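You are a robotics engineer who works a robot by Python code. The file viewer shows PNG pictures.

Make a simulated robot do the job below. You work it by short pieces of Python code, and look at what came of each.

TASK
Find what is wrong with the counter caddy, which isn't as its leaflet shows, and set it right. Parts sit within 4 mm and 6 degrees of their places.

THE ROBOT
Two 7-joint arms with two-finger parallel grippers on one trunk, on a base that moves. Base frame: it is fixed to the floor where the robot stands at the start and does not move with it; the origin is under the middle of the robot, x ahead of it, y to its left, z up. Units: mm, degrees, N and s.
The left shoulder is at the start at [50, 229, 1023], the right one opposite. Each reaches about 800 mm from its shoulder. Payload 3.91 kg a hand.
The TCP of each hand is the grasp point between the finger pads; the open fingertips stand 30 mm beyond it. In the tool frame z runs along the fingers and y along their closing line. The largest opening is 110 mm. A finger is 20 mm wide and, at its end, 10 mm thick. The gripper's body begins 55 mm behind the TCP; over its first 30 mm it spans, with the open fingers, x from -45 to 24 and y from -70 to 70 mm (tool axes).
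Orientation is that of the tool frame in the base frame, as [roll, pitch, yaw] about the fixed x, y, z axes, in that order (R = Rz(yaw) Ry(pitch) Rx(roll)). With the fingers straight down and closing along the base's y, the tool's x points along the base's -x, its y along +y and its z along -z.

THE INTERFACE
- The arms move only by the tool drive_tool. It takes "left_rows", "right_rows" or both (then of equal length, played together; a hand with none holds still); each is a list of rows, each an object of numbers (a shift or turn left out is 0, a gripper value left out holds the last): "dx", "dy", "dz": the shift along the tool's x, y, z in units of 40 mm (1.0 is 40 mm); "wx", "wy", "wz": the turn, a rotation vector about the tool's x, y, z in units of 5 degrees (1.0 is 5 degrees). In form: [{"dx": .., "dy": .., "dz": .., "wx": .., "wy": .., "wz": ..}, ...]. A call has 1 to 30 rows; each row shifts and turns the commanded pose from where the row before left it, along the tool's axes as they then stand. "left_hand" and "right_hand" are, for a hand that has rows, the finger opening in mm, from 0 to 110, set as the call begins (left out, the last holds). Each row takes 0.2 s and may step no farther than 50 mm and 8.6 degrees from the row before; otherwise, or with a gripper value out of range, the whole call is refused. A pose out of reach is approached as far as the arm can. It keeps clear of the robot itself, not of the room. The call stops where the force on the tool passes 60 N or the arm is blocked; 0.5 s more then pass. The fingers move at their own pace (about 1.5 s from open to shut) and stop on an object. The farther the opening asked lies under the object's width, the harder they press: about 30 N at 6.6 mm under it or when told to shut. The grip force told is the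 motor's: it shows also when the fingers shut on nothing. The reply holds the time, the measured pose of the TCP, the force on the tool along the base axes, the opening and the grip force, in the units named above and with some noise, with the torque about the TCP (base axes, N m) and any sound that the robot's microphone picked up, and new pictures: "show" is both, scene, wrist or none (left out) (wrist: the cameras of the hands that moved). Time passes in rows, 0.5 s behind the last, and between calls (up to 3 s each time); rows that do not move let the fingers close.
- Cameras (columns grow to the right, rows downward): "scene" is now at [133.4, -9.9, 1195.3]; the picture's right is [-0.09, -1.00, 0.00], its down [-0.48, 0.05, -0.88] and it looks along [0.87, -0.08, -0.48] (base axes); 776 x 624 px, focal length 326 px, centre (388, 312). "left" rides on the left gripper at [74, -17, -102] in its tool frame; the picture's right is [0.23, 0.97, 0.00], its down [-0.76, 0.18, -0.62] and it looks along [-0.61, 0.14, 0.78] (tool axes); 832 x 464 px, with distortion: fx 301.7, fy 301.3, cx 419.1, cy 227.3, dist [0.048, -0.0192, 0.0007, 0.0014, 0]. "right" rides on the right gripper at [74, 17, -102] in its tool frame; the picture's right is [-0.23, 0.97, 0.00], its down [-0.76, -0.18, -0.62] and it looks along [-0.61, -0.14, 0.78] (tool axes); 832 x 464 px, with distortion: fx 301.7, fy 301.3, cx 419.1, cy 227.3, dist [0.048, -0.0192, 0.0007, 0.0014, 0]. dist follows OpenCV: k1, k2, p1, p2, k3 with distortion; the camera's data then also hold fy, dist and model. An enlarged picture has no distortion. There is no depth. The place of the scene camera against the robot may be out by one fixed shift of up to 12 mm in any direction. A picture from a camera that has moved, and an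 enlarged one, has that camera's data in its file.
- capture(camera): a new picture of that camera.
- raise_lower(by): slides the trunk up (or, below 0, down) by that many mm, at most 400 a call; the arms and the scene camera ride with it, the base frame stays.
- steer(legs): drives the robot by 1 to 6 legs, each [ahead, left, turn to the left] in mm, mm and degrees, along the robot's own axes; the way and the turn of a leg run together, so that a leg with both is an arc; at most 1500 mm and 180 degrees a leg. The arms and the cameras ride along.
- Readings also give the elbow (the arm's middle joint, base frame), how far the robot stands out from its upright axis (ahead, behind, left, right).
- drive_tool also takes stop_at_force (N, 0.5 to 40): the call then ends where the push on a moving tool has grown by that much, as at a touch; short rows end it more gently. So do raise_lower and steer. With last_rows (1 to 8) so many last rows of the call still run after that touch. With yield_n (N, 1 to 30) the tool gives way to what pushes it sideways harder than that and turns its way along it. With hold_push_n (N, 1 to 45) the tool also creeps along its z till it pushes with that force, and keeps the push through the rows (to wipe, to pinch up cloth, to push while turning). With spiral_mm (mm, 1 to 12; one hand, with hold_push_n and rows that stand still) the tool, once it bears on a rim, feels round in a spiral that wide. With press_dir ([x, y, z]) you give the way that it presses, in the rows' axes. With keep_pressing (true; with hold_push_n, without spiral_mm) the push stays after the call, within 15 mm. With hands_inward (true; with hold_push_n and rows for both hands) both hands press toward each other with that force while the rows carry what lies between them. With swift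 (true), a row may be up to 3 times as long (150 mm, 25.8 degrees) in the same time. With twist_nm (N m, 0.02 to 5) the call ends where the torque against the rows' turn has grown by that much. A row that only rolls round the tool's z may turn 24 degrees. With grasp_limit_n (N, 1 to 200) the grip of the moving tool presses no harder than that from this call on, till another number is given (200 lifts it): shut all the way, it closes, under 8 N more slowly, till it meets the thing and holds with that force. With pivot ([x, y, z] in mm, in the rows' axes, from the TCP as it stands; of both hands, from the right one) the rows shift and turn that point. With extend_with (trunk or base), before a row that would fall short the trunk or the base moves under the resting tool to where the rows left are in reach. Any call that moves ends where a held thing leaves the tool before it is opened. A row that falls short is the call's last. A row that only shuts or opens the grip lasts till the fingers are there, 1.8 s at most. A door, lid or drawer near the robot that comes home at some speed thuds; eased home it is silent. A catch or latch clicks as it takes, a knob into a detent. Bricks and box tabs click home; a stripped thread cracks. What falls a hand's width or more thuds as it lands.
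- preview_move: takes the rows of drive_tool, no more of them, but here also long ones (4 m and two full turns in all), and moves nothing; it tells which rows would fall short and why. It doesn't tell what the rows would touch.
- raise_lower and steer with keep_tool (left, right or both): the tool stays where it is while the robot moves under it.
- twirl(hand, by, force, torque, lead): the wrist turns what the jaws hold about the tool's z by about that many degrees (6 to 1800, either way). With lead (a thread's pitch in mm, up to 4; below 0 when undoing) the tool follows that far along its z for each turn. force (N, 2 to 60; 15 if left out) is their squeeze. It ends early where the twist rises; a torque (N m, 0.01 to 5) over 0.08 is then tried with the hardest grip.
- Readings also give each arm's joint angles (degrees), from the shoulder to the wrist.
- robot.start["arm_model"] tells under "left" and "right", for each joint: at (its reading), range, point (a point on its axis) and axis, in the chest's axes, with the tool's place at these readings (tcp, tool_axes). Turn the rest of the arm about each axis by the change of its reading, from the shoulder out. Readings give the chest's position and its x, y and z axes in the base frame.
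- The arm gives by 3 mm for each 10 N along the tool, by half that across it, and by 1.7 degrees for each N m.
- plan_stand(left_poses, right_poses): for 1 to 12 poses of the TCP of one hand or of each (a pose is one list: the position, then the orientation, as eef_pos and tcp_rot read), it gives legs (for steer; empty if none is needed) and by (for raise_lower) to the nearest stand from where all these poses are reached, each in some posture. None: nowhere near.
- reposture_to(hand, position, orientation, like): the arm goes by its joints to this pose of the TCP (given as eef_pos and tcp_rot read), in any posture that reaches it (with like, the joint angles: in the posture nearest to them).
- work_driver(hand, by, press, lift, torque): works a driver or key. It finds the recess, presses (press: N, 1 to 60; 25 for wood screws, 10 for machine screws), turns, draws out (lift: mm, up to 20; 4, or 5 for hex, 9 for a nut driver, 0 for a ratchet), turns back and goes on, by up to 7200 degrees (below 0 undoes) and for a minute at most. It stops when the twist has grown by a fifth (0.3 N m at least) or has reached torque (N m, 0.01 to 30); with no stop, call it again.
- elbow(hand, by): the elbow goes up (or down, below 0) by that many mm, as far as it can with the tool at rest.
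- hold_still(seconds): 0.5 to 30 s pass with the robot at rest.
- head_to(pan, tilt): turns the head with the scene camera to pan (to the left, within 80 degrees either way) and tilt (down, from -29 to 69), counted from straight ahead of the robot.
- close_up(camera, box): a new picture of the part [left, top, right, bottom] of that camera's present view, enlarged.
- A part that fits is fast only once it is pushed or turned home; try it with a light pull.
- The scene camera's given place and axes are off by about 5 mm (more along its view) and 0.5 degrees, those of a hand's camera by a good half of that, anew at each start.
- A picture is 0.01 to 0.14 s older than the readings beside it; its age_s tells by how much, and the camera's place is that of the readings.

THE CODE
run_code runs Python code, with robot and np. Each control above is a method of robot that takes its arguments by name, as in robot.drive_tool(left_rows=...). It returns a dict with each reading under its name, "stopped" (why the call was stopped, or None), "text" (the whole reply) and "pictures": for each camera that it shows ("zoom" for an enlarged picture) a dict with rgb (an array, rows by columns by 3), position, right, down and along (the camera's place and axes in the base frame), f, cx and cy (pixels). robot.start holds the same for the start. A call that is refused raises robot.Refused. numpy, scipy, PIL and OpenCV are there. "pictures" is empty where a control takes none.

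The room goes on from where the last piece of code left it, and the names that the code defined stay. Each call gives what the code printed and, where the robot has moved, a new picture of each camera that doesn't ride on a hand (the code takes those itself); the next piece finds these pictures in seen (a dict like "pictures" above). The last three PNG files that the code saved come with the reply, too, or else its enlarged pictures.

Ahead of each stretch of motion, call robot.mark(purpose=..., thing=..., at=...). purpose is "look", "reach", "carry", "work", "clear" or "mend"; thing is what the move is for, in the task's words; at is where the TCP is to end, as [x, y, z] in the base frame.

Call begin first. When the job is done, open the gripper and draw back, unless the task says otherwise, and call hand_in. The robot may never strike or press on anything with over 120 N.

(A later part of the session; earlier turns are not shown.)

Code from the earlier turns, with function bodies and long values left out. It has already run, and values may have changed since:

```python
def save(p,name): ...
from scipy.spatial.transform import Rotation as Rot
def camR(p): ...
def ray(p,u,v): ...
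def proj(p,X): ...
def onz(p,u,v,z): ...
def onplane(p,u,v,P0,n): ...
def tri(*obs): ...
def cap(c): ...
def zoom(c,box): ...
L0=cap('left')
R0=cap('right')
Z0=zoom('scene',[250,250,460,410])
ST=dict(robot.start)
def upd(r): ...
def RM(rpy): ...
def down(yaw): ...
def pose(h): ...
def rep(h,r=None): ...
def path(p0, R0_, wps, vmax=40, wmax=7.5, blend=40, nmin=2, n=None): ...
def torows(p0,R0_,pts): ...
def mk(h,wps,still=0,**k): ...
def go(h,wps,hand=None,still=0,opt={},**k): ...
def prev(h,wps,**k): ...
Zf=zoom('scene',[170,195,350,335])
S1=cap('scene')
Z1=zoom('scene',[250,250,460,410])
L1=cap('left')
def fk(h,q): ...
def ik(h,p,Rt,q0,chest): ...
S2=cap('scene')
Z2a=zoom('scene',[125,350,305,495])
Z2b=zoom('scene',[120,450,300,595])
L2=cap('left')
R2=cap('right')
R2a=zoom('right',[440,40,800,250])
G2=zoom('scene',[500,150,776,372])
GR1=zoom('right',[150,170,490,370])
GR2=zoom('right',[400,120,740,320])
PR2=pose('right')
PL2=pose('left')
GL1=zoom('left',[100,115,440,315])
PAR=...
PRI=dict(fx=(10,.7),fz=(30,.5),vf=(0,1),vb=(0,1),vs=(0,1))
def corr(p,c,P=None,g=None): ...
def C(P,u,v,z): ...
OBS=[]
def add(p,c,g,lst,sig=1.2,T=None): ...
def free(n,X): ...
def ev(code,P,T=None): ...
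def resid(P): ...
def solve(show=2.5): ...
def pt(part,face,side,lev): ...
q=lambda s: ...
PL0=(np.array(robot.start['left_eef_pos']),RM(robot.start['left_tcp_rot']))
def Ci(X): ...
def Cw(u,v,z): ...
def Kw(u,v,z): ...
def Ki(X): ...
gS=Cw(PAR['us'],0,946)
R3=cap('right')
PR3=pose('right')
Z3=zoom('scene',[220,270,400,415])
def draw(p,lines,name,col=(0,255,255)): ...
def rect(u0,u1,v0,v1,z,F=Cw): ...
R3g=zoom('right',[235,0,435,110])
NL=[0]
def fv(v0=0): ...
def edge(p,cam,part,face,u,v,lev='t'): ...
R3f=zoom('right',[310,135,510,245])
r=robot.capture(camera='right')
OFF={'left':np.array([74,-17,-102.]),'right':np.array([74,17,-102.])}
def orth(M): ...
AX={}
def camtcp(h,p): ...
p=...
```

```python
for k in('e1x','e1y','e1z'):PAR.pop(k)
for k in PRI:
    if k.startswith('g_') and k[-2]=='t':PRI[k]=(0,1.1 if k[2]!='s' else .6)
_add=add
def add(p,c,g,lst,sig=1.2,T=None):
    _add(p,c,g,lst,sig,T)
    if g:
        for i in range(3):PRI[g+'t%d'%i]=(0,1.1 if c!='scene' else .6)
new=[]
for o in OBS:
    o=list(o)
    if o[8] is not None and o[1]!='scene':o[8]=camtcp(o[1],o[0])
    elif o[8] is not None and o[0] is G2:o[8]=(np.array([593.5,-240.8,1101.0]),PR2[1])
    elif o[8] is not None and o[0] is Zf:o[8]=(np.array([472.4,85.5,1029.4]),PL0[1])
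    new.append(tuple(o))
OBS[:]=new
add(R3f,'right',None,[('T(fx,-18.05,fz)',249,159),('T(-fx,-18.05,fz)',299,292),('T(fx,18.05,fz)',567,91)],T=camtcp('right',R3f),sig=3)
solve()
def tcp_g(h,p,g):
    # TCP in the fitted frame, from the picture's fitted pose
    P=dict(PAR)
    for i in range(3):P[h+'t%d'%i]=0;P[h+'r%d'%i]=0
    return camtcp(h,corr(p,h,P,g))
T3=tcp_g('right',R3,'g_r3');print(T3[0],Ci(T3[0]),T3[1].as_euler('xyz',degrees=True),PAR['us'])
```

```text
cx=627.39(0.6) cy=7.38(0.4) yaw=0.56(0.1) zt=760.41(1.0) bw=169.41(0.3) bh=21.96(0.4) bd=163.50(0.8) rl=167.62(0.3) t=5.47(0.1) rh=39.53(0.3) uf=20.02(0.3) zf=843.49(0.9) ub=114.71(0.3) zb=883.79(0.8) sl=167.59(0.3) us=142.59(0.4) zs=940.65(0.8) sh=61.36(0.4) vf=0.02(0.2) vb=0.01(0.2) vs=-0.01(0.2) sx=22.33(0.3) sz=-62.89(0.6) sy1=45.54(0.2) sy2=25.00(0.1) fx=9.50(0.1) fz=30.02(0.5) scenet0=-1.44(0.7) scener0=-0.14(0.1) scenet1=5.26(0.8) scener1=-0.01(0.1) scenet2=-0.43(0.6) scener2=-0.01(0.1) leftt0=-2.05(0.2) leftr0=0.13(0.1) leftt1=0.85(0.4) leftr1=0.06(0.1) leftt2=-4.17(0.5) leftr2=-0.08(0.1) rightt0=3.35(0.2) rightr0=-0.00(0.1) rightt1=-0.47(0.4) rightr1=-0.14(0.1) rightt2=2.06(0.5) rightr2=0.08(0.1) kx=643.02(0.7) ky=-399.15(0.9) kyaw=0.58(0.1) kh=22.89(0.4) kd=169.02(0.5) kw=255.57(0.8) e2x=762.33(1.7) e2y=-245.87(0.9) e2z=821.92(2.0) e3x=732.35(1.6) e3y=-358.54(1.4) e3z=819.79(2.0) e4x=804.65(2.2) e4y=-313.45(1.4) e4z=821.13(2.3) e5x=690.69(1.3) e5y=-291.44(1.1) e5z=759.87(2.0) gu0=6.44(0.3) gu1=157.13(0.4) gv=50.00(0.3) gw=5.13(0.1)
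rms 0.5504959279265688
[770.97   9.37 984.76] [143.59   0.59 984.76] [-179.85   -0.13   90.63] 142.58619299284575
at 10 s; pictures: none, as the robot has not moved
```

```python
YW=PAR['yaw']
CMD={'right':(T3[0].copy(),down(90.55)),'left':(np.array([622.9,229.8,1069.7]),down(-90.0))}
def meas(h):
    a=np.array(ST[h+'_eef_pos']);b=np.array(ST['chest axes']).T@fk(h,ST[h+'_joint angles'])[0]+ST['chest position'];c_=camtcp(h,cap(h))[0]
    return (a+b+c_)/3
def sync(h,rot=None): CMD[h]=(meas(h),rot if rot is not None else pose(h)[1])
def mk(h,wps,still=0,**k):
    p,q=CMD[h];pts=path(p,q,wps,**k);return torows(p,q,pts)+[{'dx':0.0}]*still
def endpose(h,wps):
    q=CMD[h][1]
    for p,qq in wps:
        if qq is not None:q=qq
    return np.array(wps[-1][0],float),q
def go(h,wps,hand=None,still=0,opt={},**k):
    rows=mk(h,wps,still=still,**k);E=endpose(h,wps)
    while rows:
        a={h+'_rows':rows[:30]};rows=rows[30:]
        if hand is not None:a[h+'_hand']=hand
        r=upd(robot.drive_tool(**a,**opt))
        if r['stopped']:break
    if r['stopped']:sync(h);print('STOPPED',r['stopped'])
    else:CMD[h]=E
    rep(h);print('  cmd',CMD[h][0],'meas-cmd',meas(h)-CMD[h][0],[l for l in r['text'].split('\n') if 'sound' in l or 'short' in l or 'heard' in l]);return r
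def grip(h,w,n=1,**opt):
    r=upd(robot.drive_tool(**{h+'_rows':[{'dx':0.0}]*n,h+'_hand':w},**opt));rep(h);print([l for l in r['text'].split('\n') if 'sound' in l or 'heard' in l]);return r
gS=Cw(PAR['us'],0,PAR['zs']+5)
r=go('right',[(gS,None)],hand=20,vmax=15)
r=grip('right',0)
R4=cap('right')
F=np.array(ST['right_contact_force'])
if np.linalg.norm(F)<12:
    robot.mark(purpose='carry',thing='sign of the caddy, to the rack',at=Kw(55,-242,830).tolist())
    r=go('right',[(gS+[0,0,55],None)],vmax=8,opt=dict(stop_at_force=12))
R5=cap('right');save(R5,'a.png')
Z5a=zoom('scene',[140,300,300,428]);save(Z5a,'b.png')
Z5b=zoom('scene',[310,290,470,418]);save(Z5b,'c.png')
```

```text
right pos [769.8   8.4 947.3] rot [-179.9   -0.1   90.6] F [-0.8 -0.5  1.1] T [0.03, -0.01, 0.02] w 19.7 g 0.0 stop None t 10.9
  cmd [769.97   8.77 945.65] meas-cmd [-0.45 -0.49  1.36] []
right pos [769.7   8.7 947.1] rot [-179.9   -0.1   90.6] F [ 0.1 -0.4  0.5] T [-0.02, 0.0, -0.01] w 5.1 g 30.5 stop None t 11.7
[]
right pos [ 770.4    8.9 1003.7] rot [-179.9   -0.1   90.6] F [-1.5  0.2 -0.2] T [0.01, 0.02, -0.02] w 5.0 g 30.2 stop None t 14.6
  cmd [ 769.97    8.77 1000.65] meas-cmd [-0.28 -0.78  2.61] []
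at 15 s; pictures: scene, a.png, b.png, c.png
```

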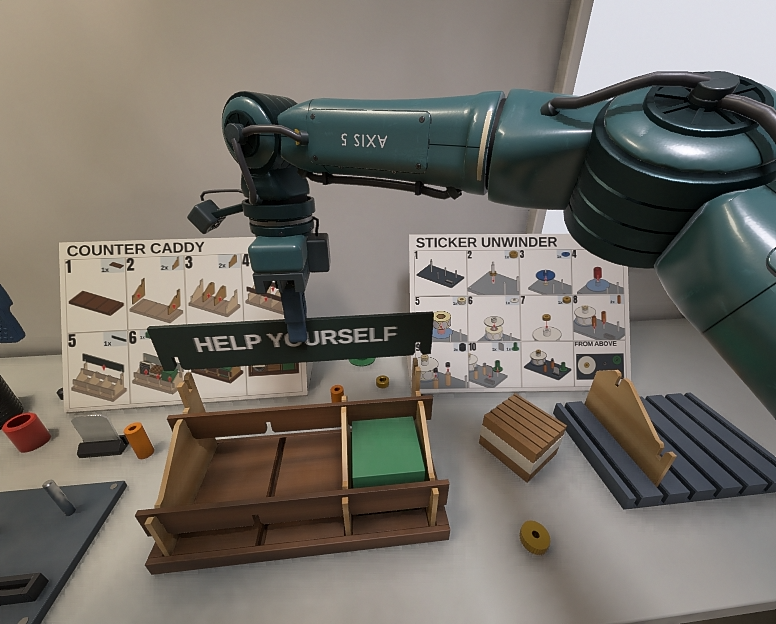

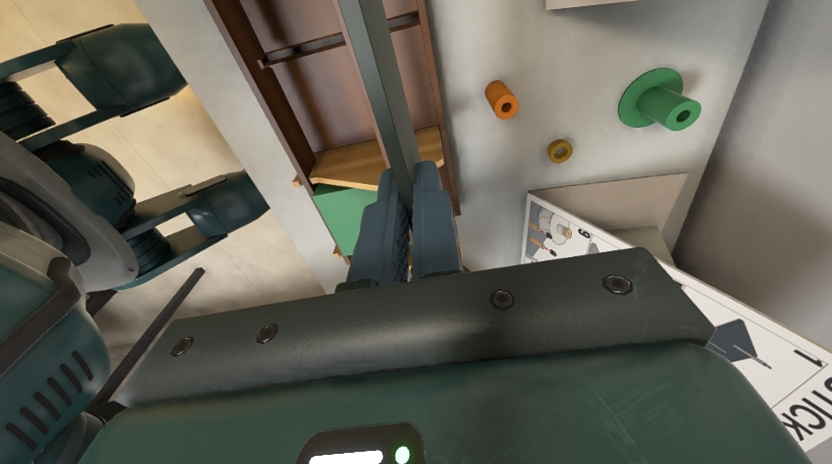

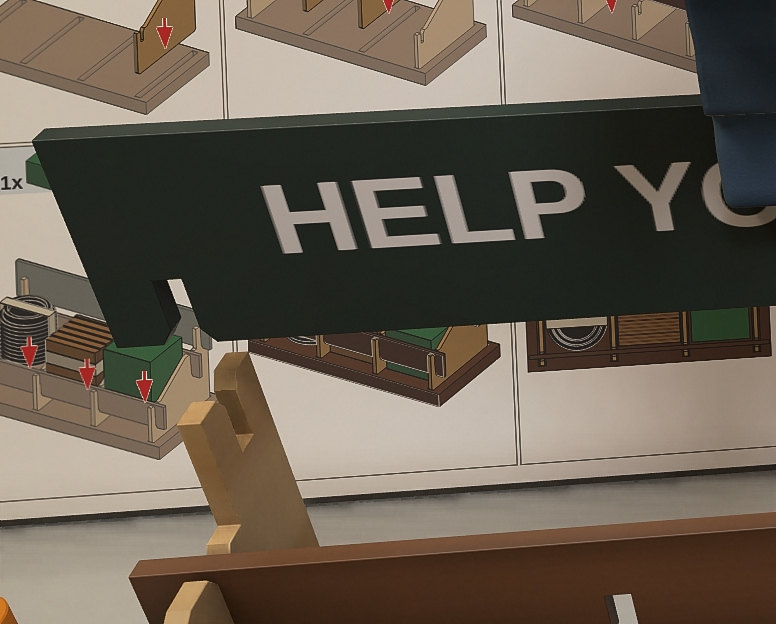

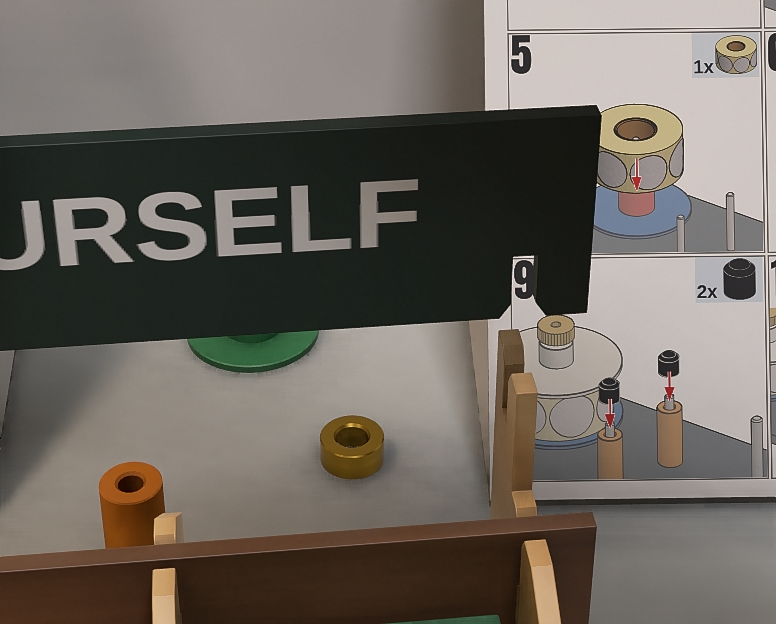

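```python
KY=PAR['kyaw']
kS=Kw(58,-241.8,862)
w=[([705,-230,1020],down(55)),([690,-560,1005],down(8)),(kS+[0,0,100],down(KY)),(kS,None)]
r=prev('right',w,blend=80)
if 'every row is in reach' in r['text']:
    r=go('right',w,blend=80)
    R6=cap('right');R6z=zoom('right',[250,0,650,222])
    p=corr(R6z,'right');draw(p,[rect(0,169,-13.8-38*k-6.5,-13.8-38*k+6.5,783.3,Kw) for k in range(7)]+[rect(0,169,0,-255.6,783.3,Kw)],'a.png')
    z=zoom('scene',[235,318,315,382]);save(z,'b.png');ZA=z
    Z6=zoom('scene',[616,370,776,530]);save(Z6,'c.png')
```

```text
every row is in reach
right pos [ 703.1 -639.9  862.3] rot [-179.9    0.     0.5] F [ 0.2 -0.1 -0.8] T [0.0, 0.04, 0.04] w 5.0 g 30.4 stop None t 19.5
  cmd [ 703.47 -640.35  862.  ] meas-cmd [-1.15  0.47  0.71] []
at 19 s; pictures: scene, a.png, b.png, c.png
```

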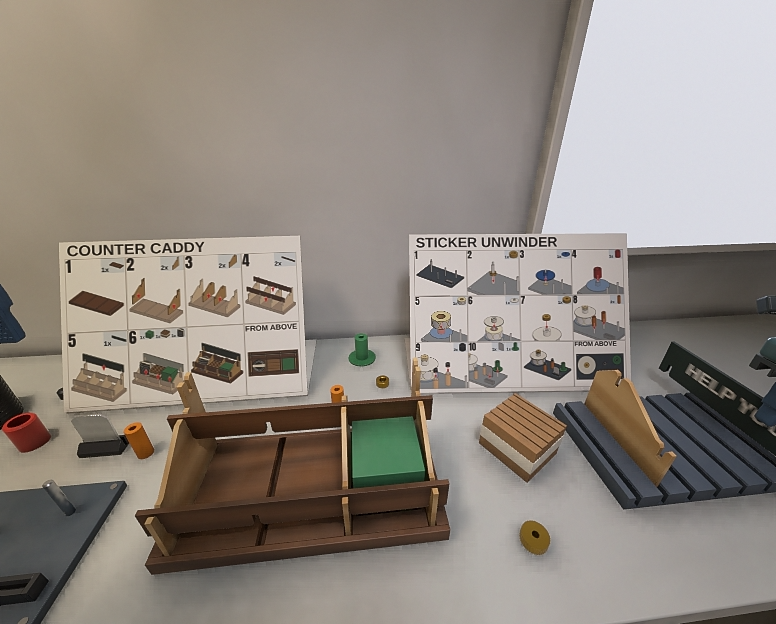

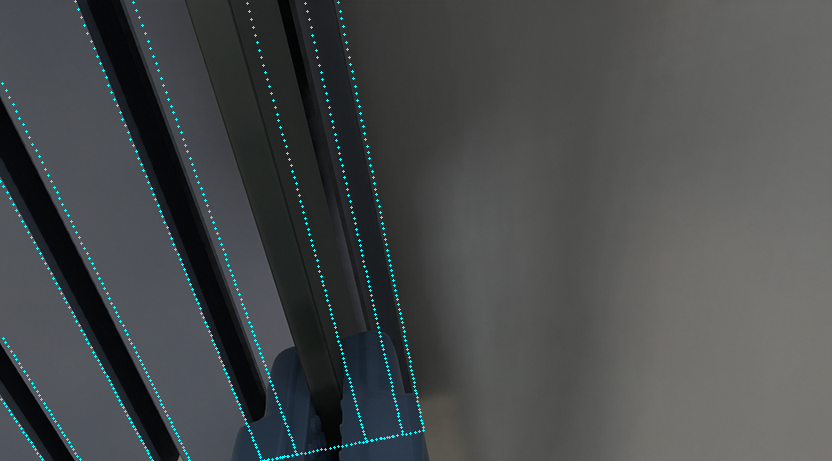

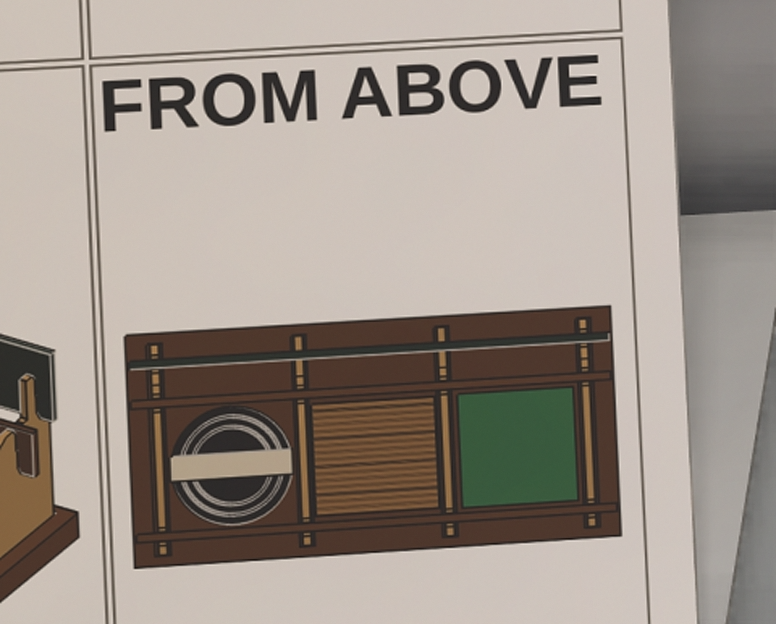

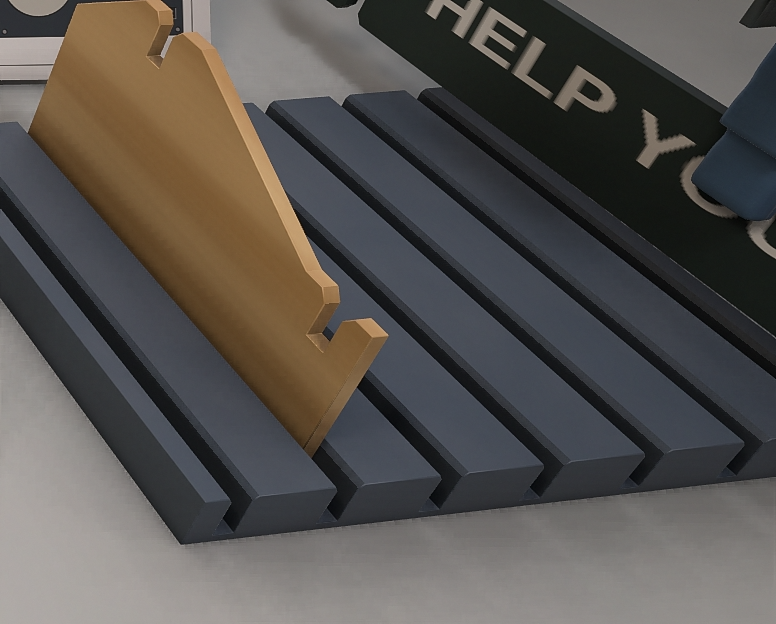

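```python
r=go('right',[(Kw(58,-241.8,829),None)],vmax=5,opt=dict(stop_at_force=5))
print(r['text'][:300])
Z7=zoom('scene',[616,350,776,510]);save(Z7,'c.png')
R7=cap('right');save(R7,'a.png')
z=zoom('scene',[125,322,250,402]);save(z,'b.png')
```

```text
right pos [ 703.3 -640.8  832.3] rot [-179.9    0.     0.5] F [-0.1  0.   0.6] T [-0.01, -0.07, 0.0] w 5.0 g 30.0 stop None t 21.6
  cmd [ 703.47 -640.35  829.  ] meas-cmd [-1.07 -0.32  2.65] []
time: 21.6
left_eef_pos: [623.3, 230.6, 1069.4]
left_tcp_rot: [179.9, -0.2, -90.1]
left_contact_force: [-0.4, -0.8, 0.1]
left_ft_torque: [0.03, 0.01, 0.0]
left_width: 110.0
left_gripper_force: 0.0
left_joint angles: [133.3, 64.5, -94.0, 112.4, -57.3, 114.2, -35.5]
left_elbow: [451.5, 438.9, 1125.4]
at 22 s; pictures: scene, c.png, a.png, b.png
```

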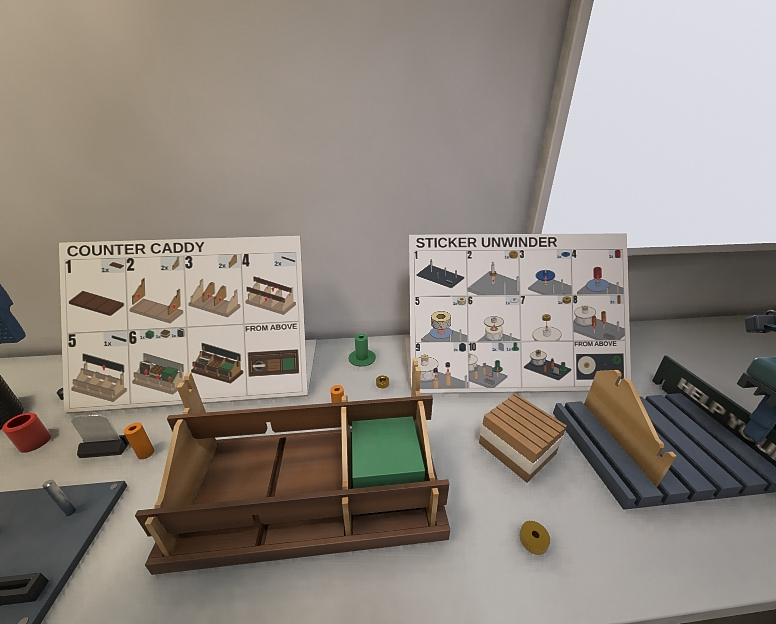

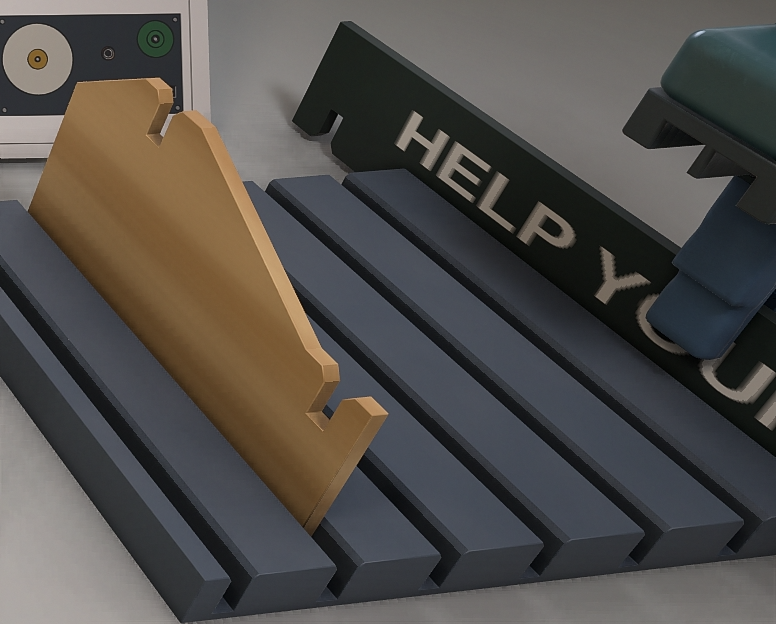

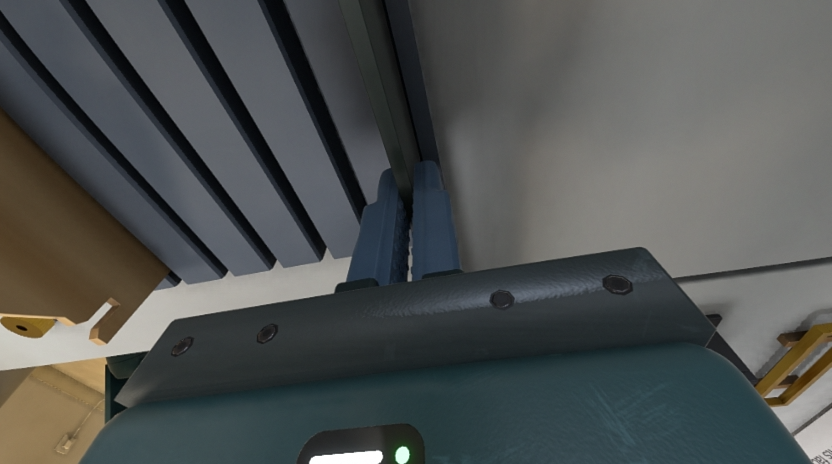

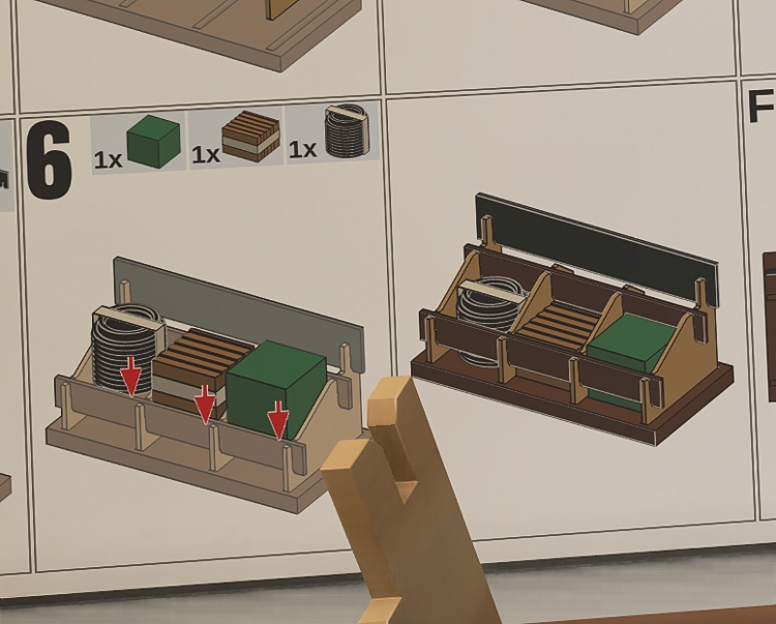

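```python
CMD['right']=(CMD['right'][0]+[0,0,1.7],CMD['right'][1])
SIGN_RACK=CMD['right'][0].copy();SIGN_HOME=gS+[0,0,1.7]
robot.mark(purpose='clear',thing='sign of the caddy',at=(SIGN_RACK+[0,0,60]).tolist())
r=grip('right',26)
R8=cap('right')
gF=Cw(PAR['uf'],0,PAR['zf']+14)
robot.mark(purpose='reach',thing='front rail of the caddy',at=gF.tolist())
w=[(SIGN_RACK+[0,0,140],None),([665,-320,985],down(45)),(gF+[0,0,110],down(90+YW)),(gF+[0,0,30],None)]
r=prev('right',w,blend=70)
if 'every row is in reach' in r['text']:
    r=go('right',w,blend=70)
    R9=cap('right');R9z=zoom('right',[300,0,660,200]);P=PAR
    p=corr(R9z,'right');draw(p,[rect(P['ub']-2.9,P['ub']+2.9,-168,168,P['zb']),rect(P['uf']-2.9,P['uf']+2.9,-168,168,P['zf']),rect(P['gu0'],P['gu1'],44.9,55.1,782.4),rect(0,P['bd'],-170,170,782.4)],'a.png')
    Z9=zoom('scene',[616,350,776,510]);save(Z9,'c.png')
```

```text
right pos [ 703.3 -640.7  832.1] rot [-179.9   -0.1    0.5] F [-0.2  0.3 -0.1] T [0.04, 0.01, -0.02] w 26.1 g 0.1 stop None t 22.4
[]
every row is in reach
right pos [645.7   6.3 887.7] rot [-179.9    0.3   90.7] F [0.3 0.2 0. ] T [0.03, 0.01, -0.01] w 26.1 g 0.0 stop None t 27.6
  cmd [647.41   7.57 887.49] meas-cmd [-1.22 -1.22  0.54] []
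at 28 s; pictures: scene, a.png, c.png
```

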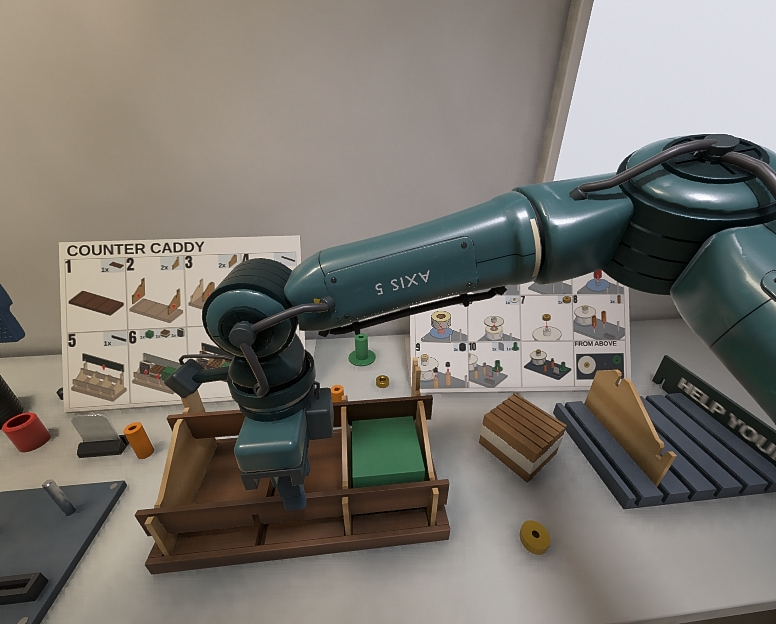

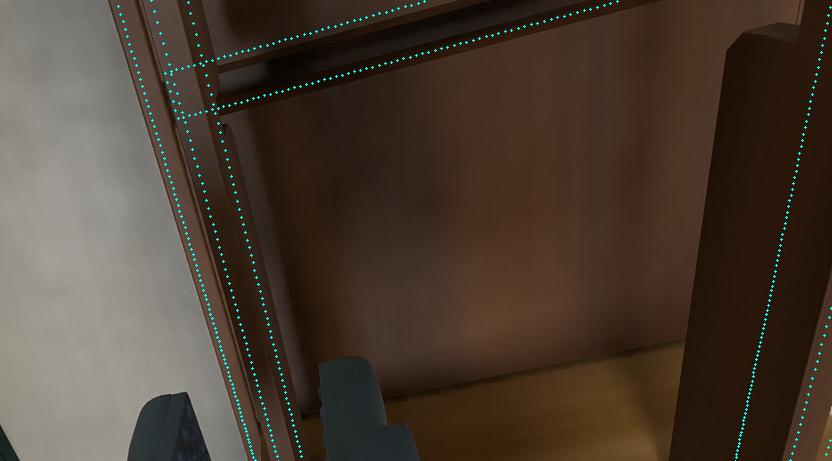

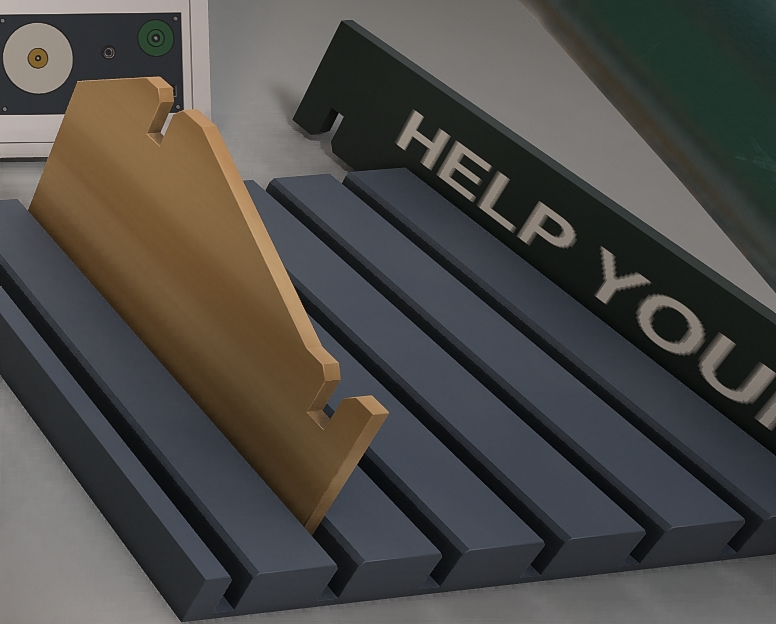

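```python
from scipy.ndimage import map_coordinates,gaussian_filter1d
from scipy.signal import find_peaks
def edges(p,A,B,D,rng=8,top=5):
    A,B,D=map(lambda a:np.array(a,float),(A,B,D));s=np.arange(-rng,rng,.05);t=np.linspace(0,1,40)
    X=(A+t[:,None]*(B-A))[None]+s[:,None,None]*D;uv=proj(p,X.reshape(-1,3))
    im=np.log(p['rgb'].astype(float)+8)
    pr=np.stack([map_coordinates(im[...,k],[uv[:,1],uv[:,0]],order=1,mode='nearest').reshape(len(s),-1).mean(1) for k in range(3)],1)
    g=np.linalg.norm(gaussian_filter1d(pr,2,axis=0,order=1),axis=1)*20
    i,_=find_peaks(g);i=sorted(i[np.argsort(-g[i])][:top]);return [(round(float(s[k]),2),round(float(g[k]),2)) for k in i]
UX=Cw(1,0,0)-Cw(0,0,0);UY=Cw(0,1,0)-Cw(0,0,0);UZ=np.array([0,0,1.])
def hc(p,h):
    # hand picture placed by the commanded TCP, so that offsets are relative to the hand
    q_=dict(p);q_['position']=p['position']+CMD[h][0]-camtcp(h,p)[0];return corr(q_,h)
p=hc(R9z,'right')
print('rail',edges(p,Cw(PAR['uf'],20,PAR['zf']),Cw(PAR['uf'],40,PAR['zf']),UX))
print('rail',edges(p,Cw(PAR['uf'],58,PAR['zf']),Cw(PAR['uf'],70,PAR['zf']),UX))
print('base front',edges(p,Cw(0,0,782.4),Cw(0,60,782.4),UX,4,2))
print('groove',edges(p,Cw(30,50,782.4),Cw(55,50,782.4),UY))
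print('divider foot',edges(p,Cw(50,-45,782.4),Cw(110,-45,782.4),UY,5,2))
```

```text
rail [(-4.05, 2.46), (-3.65, 3.59), (-3.1, 4.24), (2.85, 0.85), (6.45, 1.49)]
rail [(-4.15, 2.39), (-3.5, 3.04), (-2.85, 2.02), (2.6, 2.98), (6.5, 1.88)]
base front [(-0.55, 3.27), (-0.05, 1.64)]
groove [(-5.15, 2.78), (-1.65, 0.61), (-1.3, 1.98), (3.65, 1.52), (5.3, 3.31)]
divider foot [(-1.55, 0.53), (0.55, 1.44)]
at 28 s; pictures: none, as the robot has not moved
```

```python
r=go('right',[(gF,None)],hand=18,vmax=15)
r=grip('right',0)
R10=cap('right');R10z=zoom('right',[300,0,660,200])
if np.linalg.norm(ST['right_contact_force'])<10:
    robot.mark(purpose='carry',thing='front rail of the caddy, to the rack',at=Kw(58,-203.8,817).tolist())
    r=go('right',[(gF+[0,0,58],None)],vmax=8,opt=dict(stop_at_force=10))
R11=cap('right');save(R11,'a.png')
Z11a=zoom('scene',[100,440,280,585]);save(Z11a,'b.png')
Z11b=zoom('scene',[300,420,480,565]);save(Z11b,'c.png')
```

```text
right pos [647.6   6.7 858.7] rot [180.   -0.2  90.6] F [ 0.4  0.4 -0.3] T [0.0, 0.0, 0.03] w 18.2 g 0.1 stop None t 28.7
  cmd [647.41   7.57 857.49] meas-cmd [-0.43 -0.18  1.17] []
right pos [647.7   6.8 858.8] rot [180.   -0.2  90.6] F [-0.4  0.2  0.4] T [0.02, -0.03, -0.02] w 4.9 g 30.2 stop None t 29.5
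[]
right pos [648.9   8.  915.6] rot [-179.9   -0.2   90.7] F [ 0.9  0.6 -0.1] T [0.01, 0.02, 0.03] w 4.9 g 30.1 stop None t 32.4
  cmd [647.41   7.57 915.49] meas-cmd [ 0.43 -0.42 -0.1 ] []
at 32 s; pictures: scene, a.png, b.png, c.png
```

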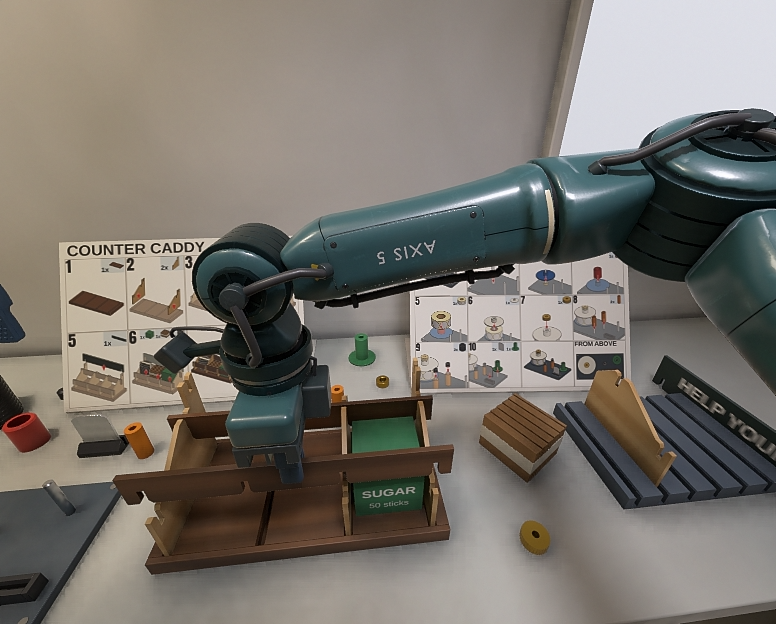

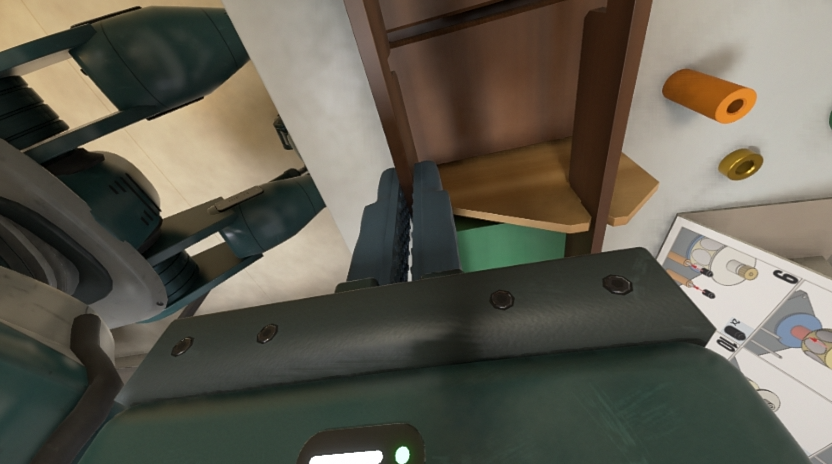

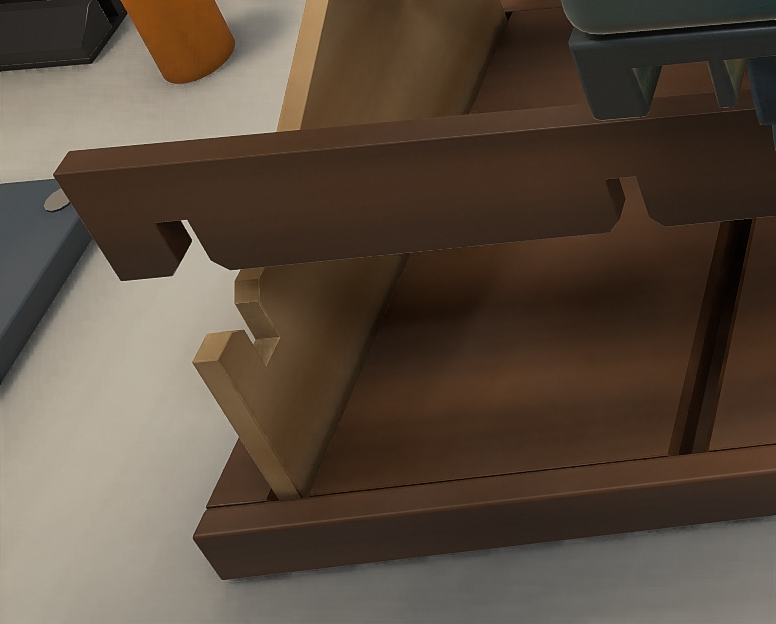

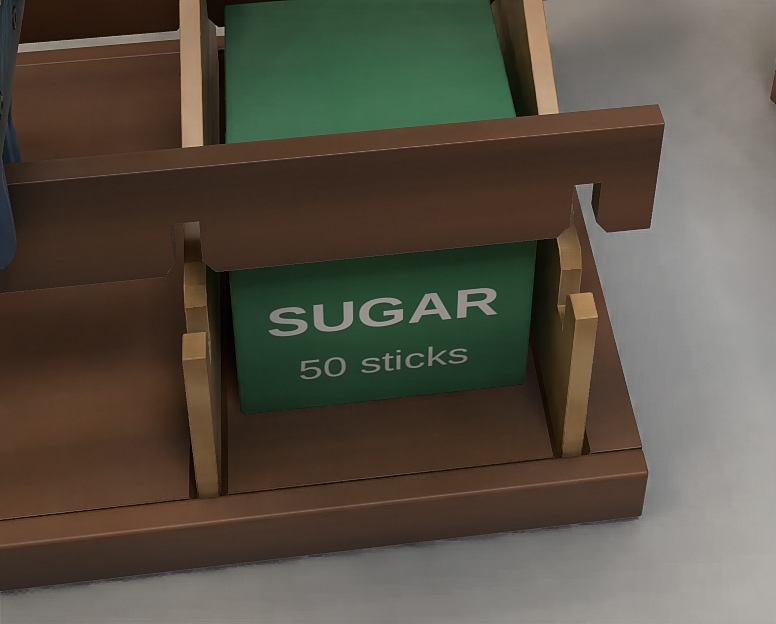

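```python
def go2(wl,wr,lh=None,rh=None,dl=None,dr=None,kl={},kr={},opt={},test=False):
    a=mk('left',wl,**kl);b=mk('right',wr,**kr);Zr={'dx':0.0}
    if dl=='end':a=[Zr]*max(0,len(b)-len(a))+a
    elif dl:a=[Zr]*dl+a
    if dr=='end':b=[Zr]*max(0,len(a)-len(b))+b
    elif dr:b=[Zr]*dr+b
    n=max(len(a),len(b));a+=[Zr]*(n-len(a));b+=[Zr]*(n-len(b));print('rows',n)
    t=robot.preview_move(left_rows=a,right_rows=b)['text'];print(t[:500])
    if test or 'every row is in reach' not in t:return None
    k={}
    if lh is not None:k['left_hand']=lh
    if rh is not None:k['right_hand']=rh
    EL,ER=endpose('left',wl),endpose('right',wr)
    r=upd(robot.drive_tool(left_rows=a,right_rows=b,**k,**opt))
    if r['stopped']:sync('left');sync('right');print('STOPPED',r['stopped'])
    else:CMD['left']=EL;CMD['right']=ER
    for h in('left','right'):rep(h);print('  cmd',CMD[h][0],'meas-cmd',meas(h)-CMD[h][0])
    print([l for l in r['text'].split('\n') if 'sound' in l or 'short' in l or 'heard' in l]);return r
kF=Kw(58,-203.8,847)
gB=Cw(PAR['ub'],0,PAR['zb']+10)
wr=[(gF+[-5,0,80],None),([655,-250,1000],down(55)),([680,-540,990],down(6)),(kF+[0,0,100],down(KY)),(kF,None)]
wl=[(gB+[0,0,110],down(-90+YW)),(gB+[0,0,32],None)]
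r=go2(wl,wr,lh=26,dl='end',kl=dict(blend=60),kr=dict(blend=70))
if r:
    R12=cap('right');R12z=zoom('right',[250,0,650,222]);p=hc(R12z,'right')
    draw(p,[rect(0,169,-13.8-38*k-5.6,-13.8-38*k+5.6,783.3,Kw) for k in range(7)],'a.png')
    print('slot5',edges(p,Kw(20,-165.8,783.3),Kw(60,-165.8,783.3),UY),edges(p,Kw(90,-165.8,783.3),Kw(115,-165.8,783.3),UY))
    L12=cap('left');L12z=zoom('left',[280,0,680,222]);p=hc(L12z,'left');P=PAR
    draw(p,[rect(P['ub']-2.9,P['ub']+2.9,-168,168,P['zb']),rect(P['gu0'],P['gu1'],44.9,55.1,782.4),rect(0,P['bd'],-170,170,782.4)],'b.png')
    print('rail',edges(p,Cw(PAR['ub'],-20,PAR['zb']),Cw(PAR['ub'],10,PAR['zb']),UX))
    print('rail',edges(p,Cw(PAR['ub'],-58,PAR['zb']),Cw(PAR['ub'],-68,PAR['zb']),UX))
    print('groove',edges(p,Cw(20,50,782.4),Cw(65,50,782.4),UY))
    save(L12,'c.png')
```

```text
rows 21
every row is in reach
left pos [743.    8.  926.2] rot [179.7   0.1 -89.6] F [-0.7  1.  -0.1] T [0.01, 0.01, -0.02] w 25.4 g 0.1 stop None t 37.1
  cmd [742.1    8.5  925.79] meas-cmd [ 0.02 -0.85  0.55]
right pos [ 702.5 -603.1  845.9] rot [-179.8   -0.3    0.7] F [ 0.1 -0.2 -0.6] T [0.01, -0.03, 0.0] w 4.9 g 29.6 stop None t 37.1
  cmd [ 703.08 -602.35  847.  ] meas-cmd [-0.86 -0.8  -0.11]
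[]
slot5 [(-5.45, 1.18), (-4.65, 2.0), (-3.3, 2.1), (2.65, 1.97), (4.95, 2.99)] [(-5.5, 1.63), (-4.7, 5.27), (-3.35, 1.14), (2.6, 3.12), (4.95, 3.59)]
rail [(-2.7, 1.67), (-2.3, 0.55), (2.85, 1.09), (3.25, 1.72), (7.0, 0.35)]
rail [(-3.1, 0.94), (-2.7, 2.53), (2.85, 2.86), (3.25, 1.06), (6.75, 4.95)]
groove [(-3.55, 1.04), (-2.8, 0.39), (-1.9, 1.95), (3.3, 1.37), (6.85, 0.88)]
at 37 s; pictures: scene, a.png, b.png, c.png
```

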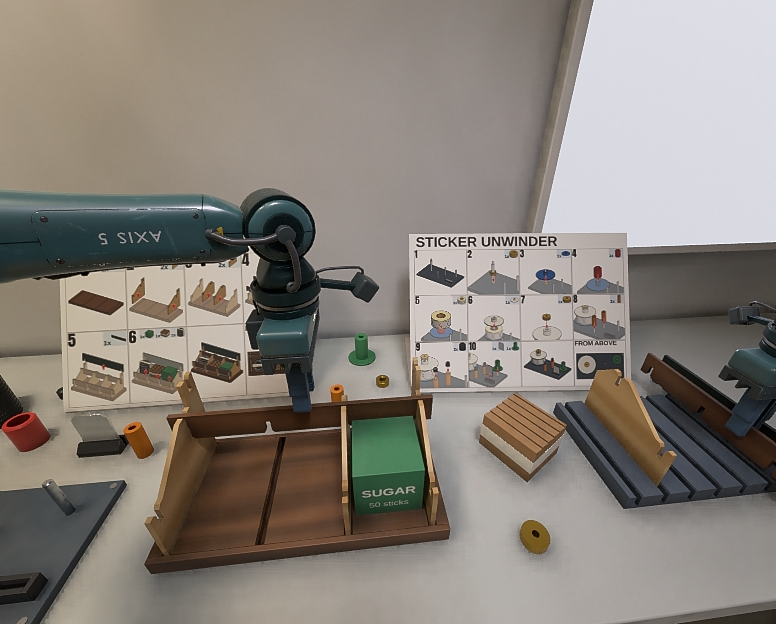

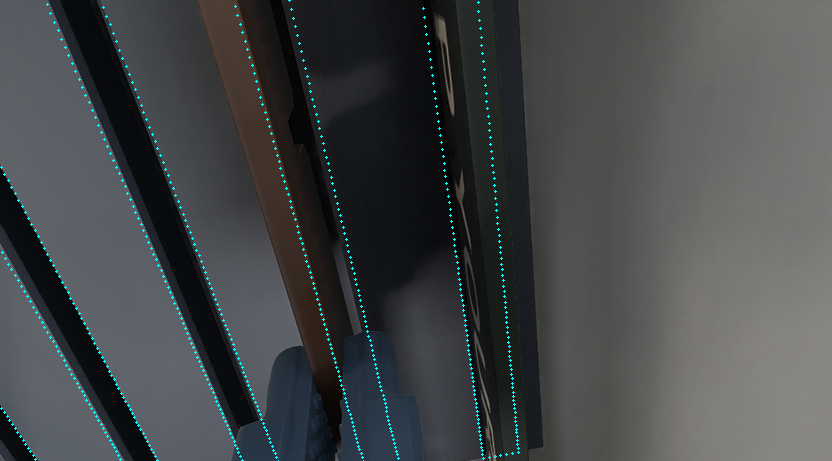

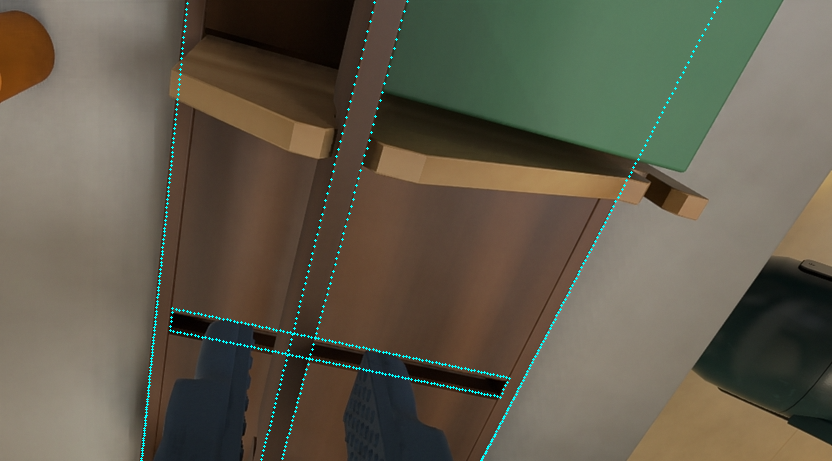

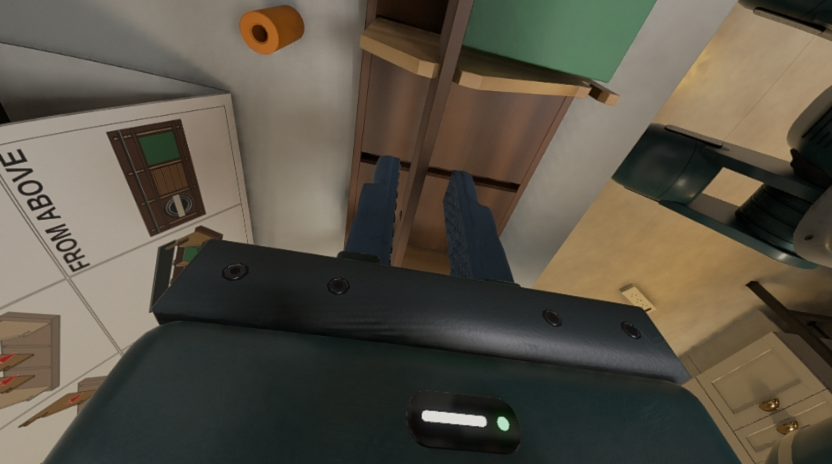

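```python
RAIL_RACK=Kw(58,-203.8,816.6)
r=go2([(gB,None)],[(RAIL_RACK,None)],lh=18,kl=dict(n=8),kr=dict(n=8),opt=dict(stop_at_force=5))
ok=CMD['right'][0][2]<820 and CMD['left'][0][2]<gB[2]+3
if ok:
    RAIL_RACK=CMD['right'][0].copy();gB=CMD['left'][0].copy()
    robot.mark(purpose='reach',thing='back rail of the caddy',at=gB.tolist())
    r=upd(robot.drive_tool(left_rows=[{'dx':0.0}]*2,right_rows=[{'dx':0.0}]*2,left_hand=0,right_hand=24));rep('left');rep('right')
    L13=cap('left');L13z=zoom('left',[280,0,680,222]);R13=cap('right');save(R13,'a.png');save(L13,'b.png')
    Z13=zoom('scene',[596,350,776,510]);save(Z13,'c.png')
```

```text
rows 8
every row is in reach
left pos [741.9   7.8 894.1] rot [179.7   0.1 -89.6] F [-0.6 -0.6 -0.5] T [0.02, 0.0, 0.0] w 17.9 g 0.1 stop None t 39.0
  cmd [742.1    8.5  893.79] meas-cmd [ 0.02 -0.39  1.33]
right pos [ 703.  -603.5  816.4] rot [-179.9   -0.3    0.7] F [ 0.7 -0.5  0.6] T [-0.01, -0.05, -0.02] w 4.9 g 30.5 stop None t 39.0
  cmd [ 703.08 -602.35  816.6 ] meas-cmd [-0.83 -1.2   0.41]
[]
left pos [741.9   7.9 894. ] rot [179.7   0.1 -89.6] F [0.5 0.  0. ] T [0.02, 0.01, 0.03] w 5.2 g 30.1 stop None t 40.0
right pos [ 703.  -603.5  816.4] rot [-179.9   -0.3    0.7] F [-0.5  0.5  0.6] T [0.01, 0.02, 0.02] w 23.7 g 0.1 stop None t 40.0
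at 40 s; pictures: scene, a.png, b.png, c.png
```

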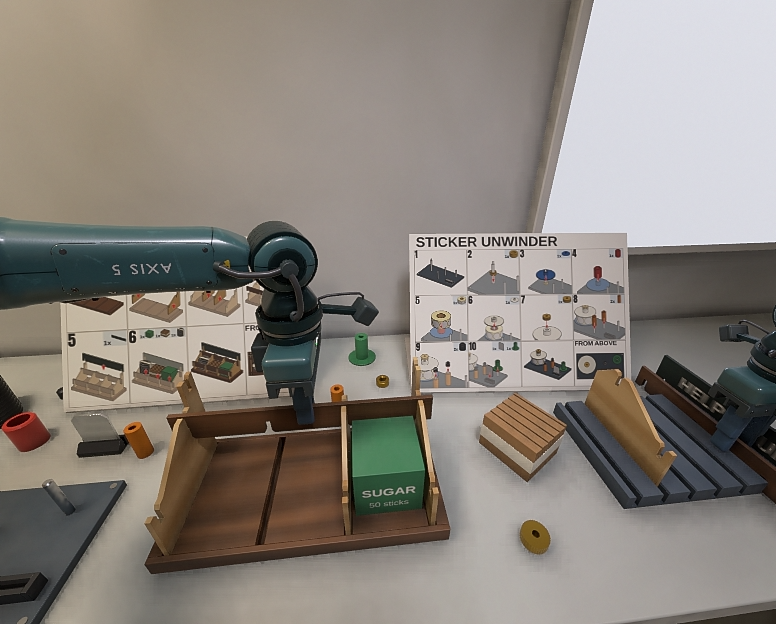

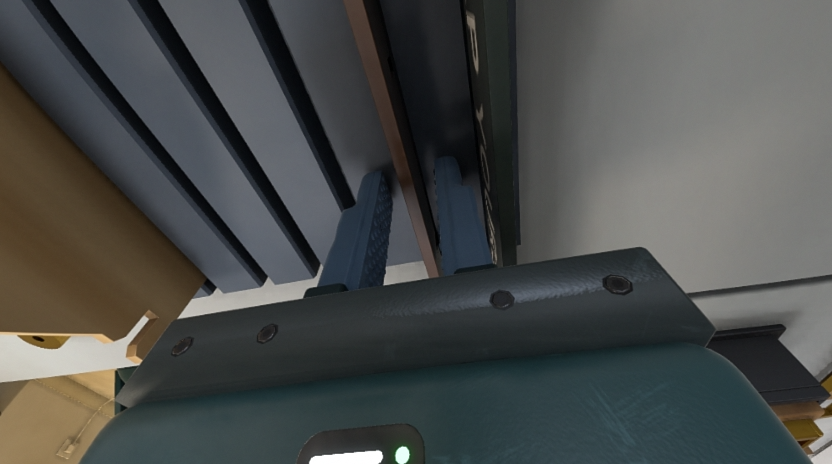

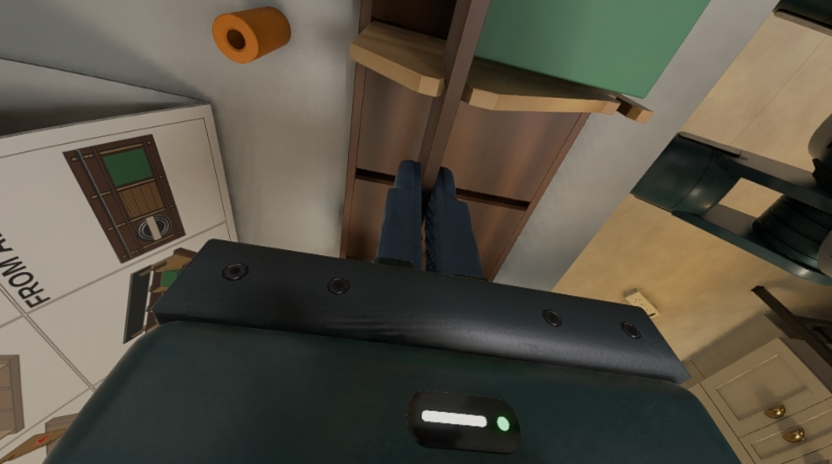

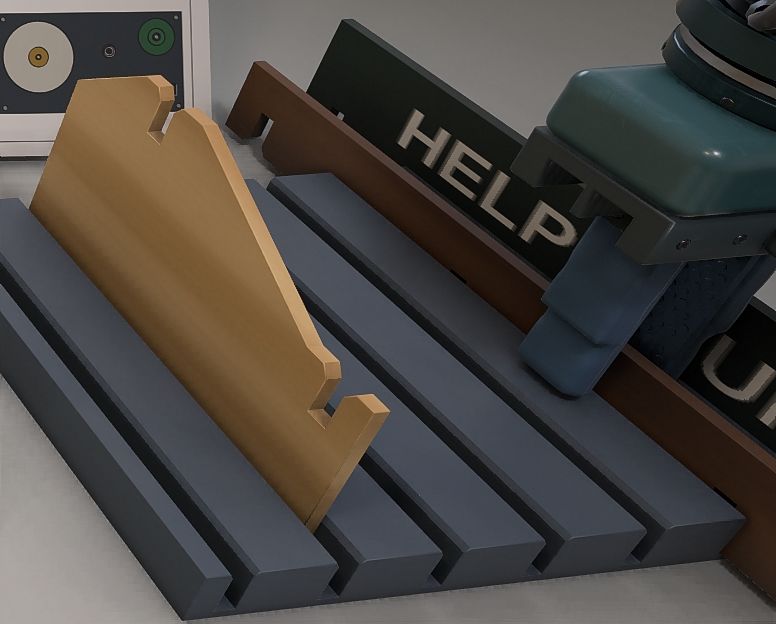

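```python
robot.mark(purpose='carry',thing='back rail of the caddy, out of the way',at=[705,345,1000])
r=go2([(gB+[0,0,50],None)],[(RAIL_RACK+[0,0,50],None)],kl=dict(n=9),kr=dict(n=9),opt=dict(stop_at_force=8))
L14=cap('left');save(L14,'b.png')
Z14=zoom('scene',[130,330,470,600]);save(Z14,'c.png')
R14=cap('right');R14z=zoom('right',[0,100,340,400]);save(R14z,'a.png');C14=CMD['right']
```

```text
rows 9
every row is in reach
left pos [741.    7.2 943.6] rot [179.7   0.1 -89.6] F [ 0.6 -0.4 -0.2] T [0.01, -0.02, -0.02] w 5.2 g 30.0 stop None t 43.0
  cmd [742.1    8.5  943.79] meas-cmd [-0.6  -1.05  0.99]
right pos [ 701.5 -603.6  865.3] rot [-179.9   -0.3    0.7] F [-1.2  0.1 -1.1] T [-0.01, 0.0, 0.01] w 23.7 g 0.0 stop None t 43.0
  cmd [ 703.08 -602.35  866.6 ] meas-cmd [-1.33 -1.   -0.62]
[]
at 43 s; pictures: scene, b.png, c.png, a.png
```

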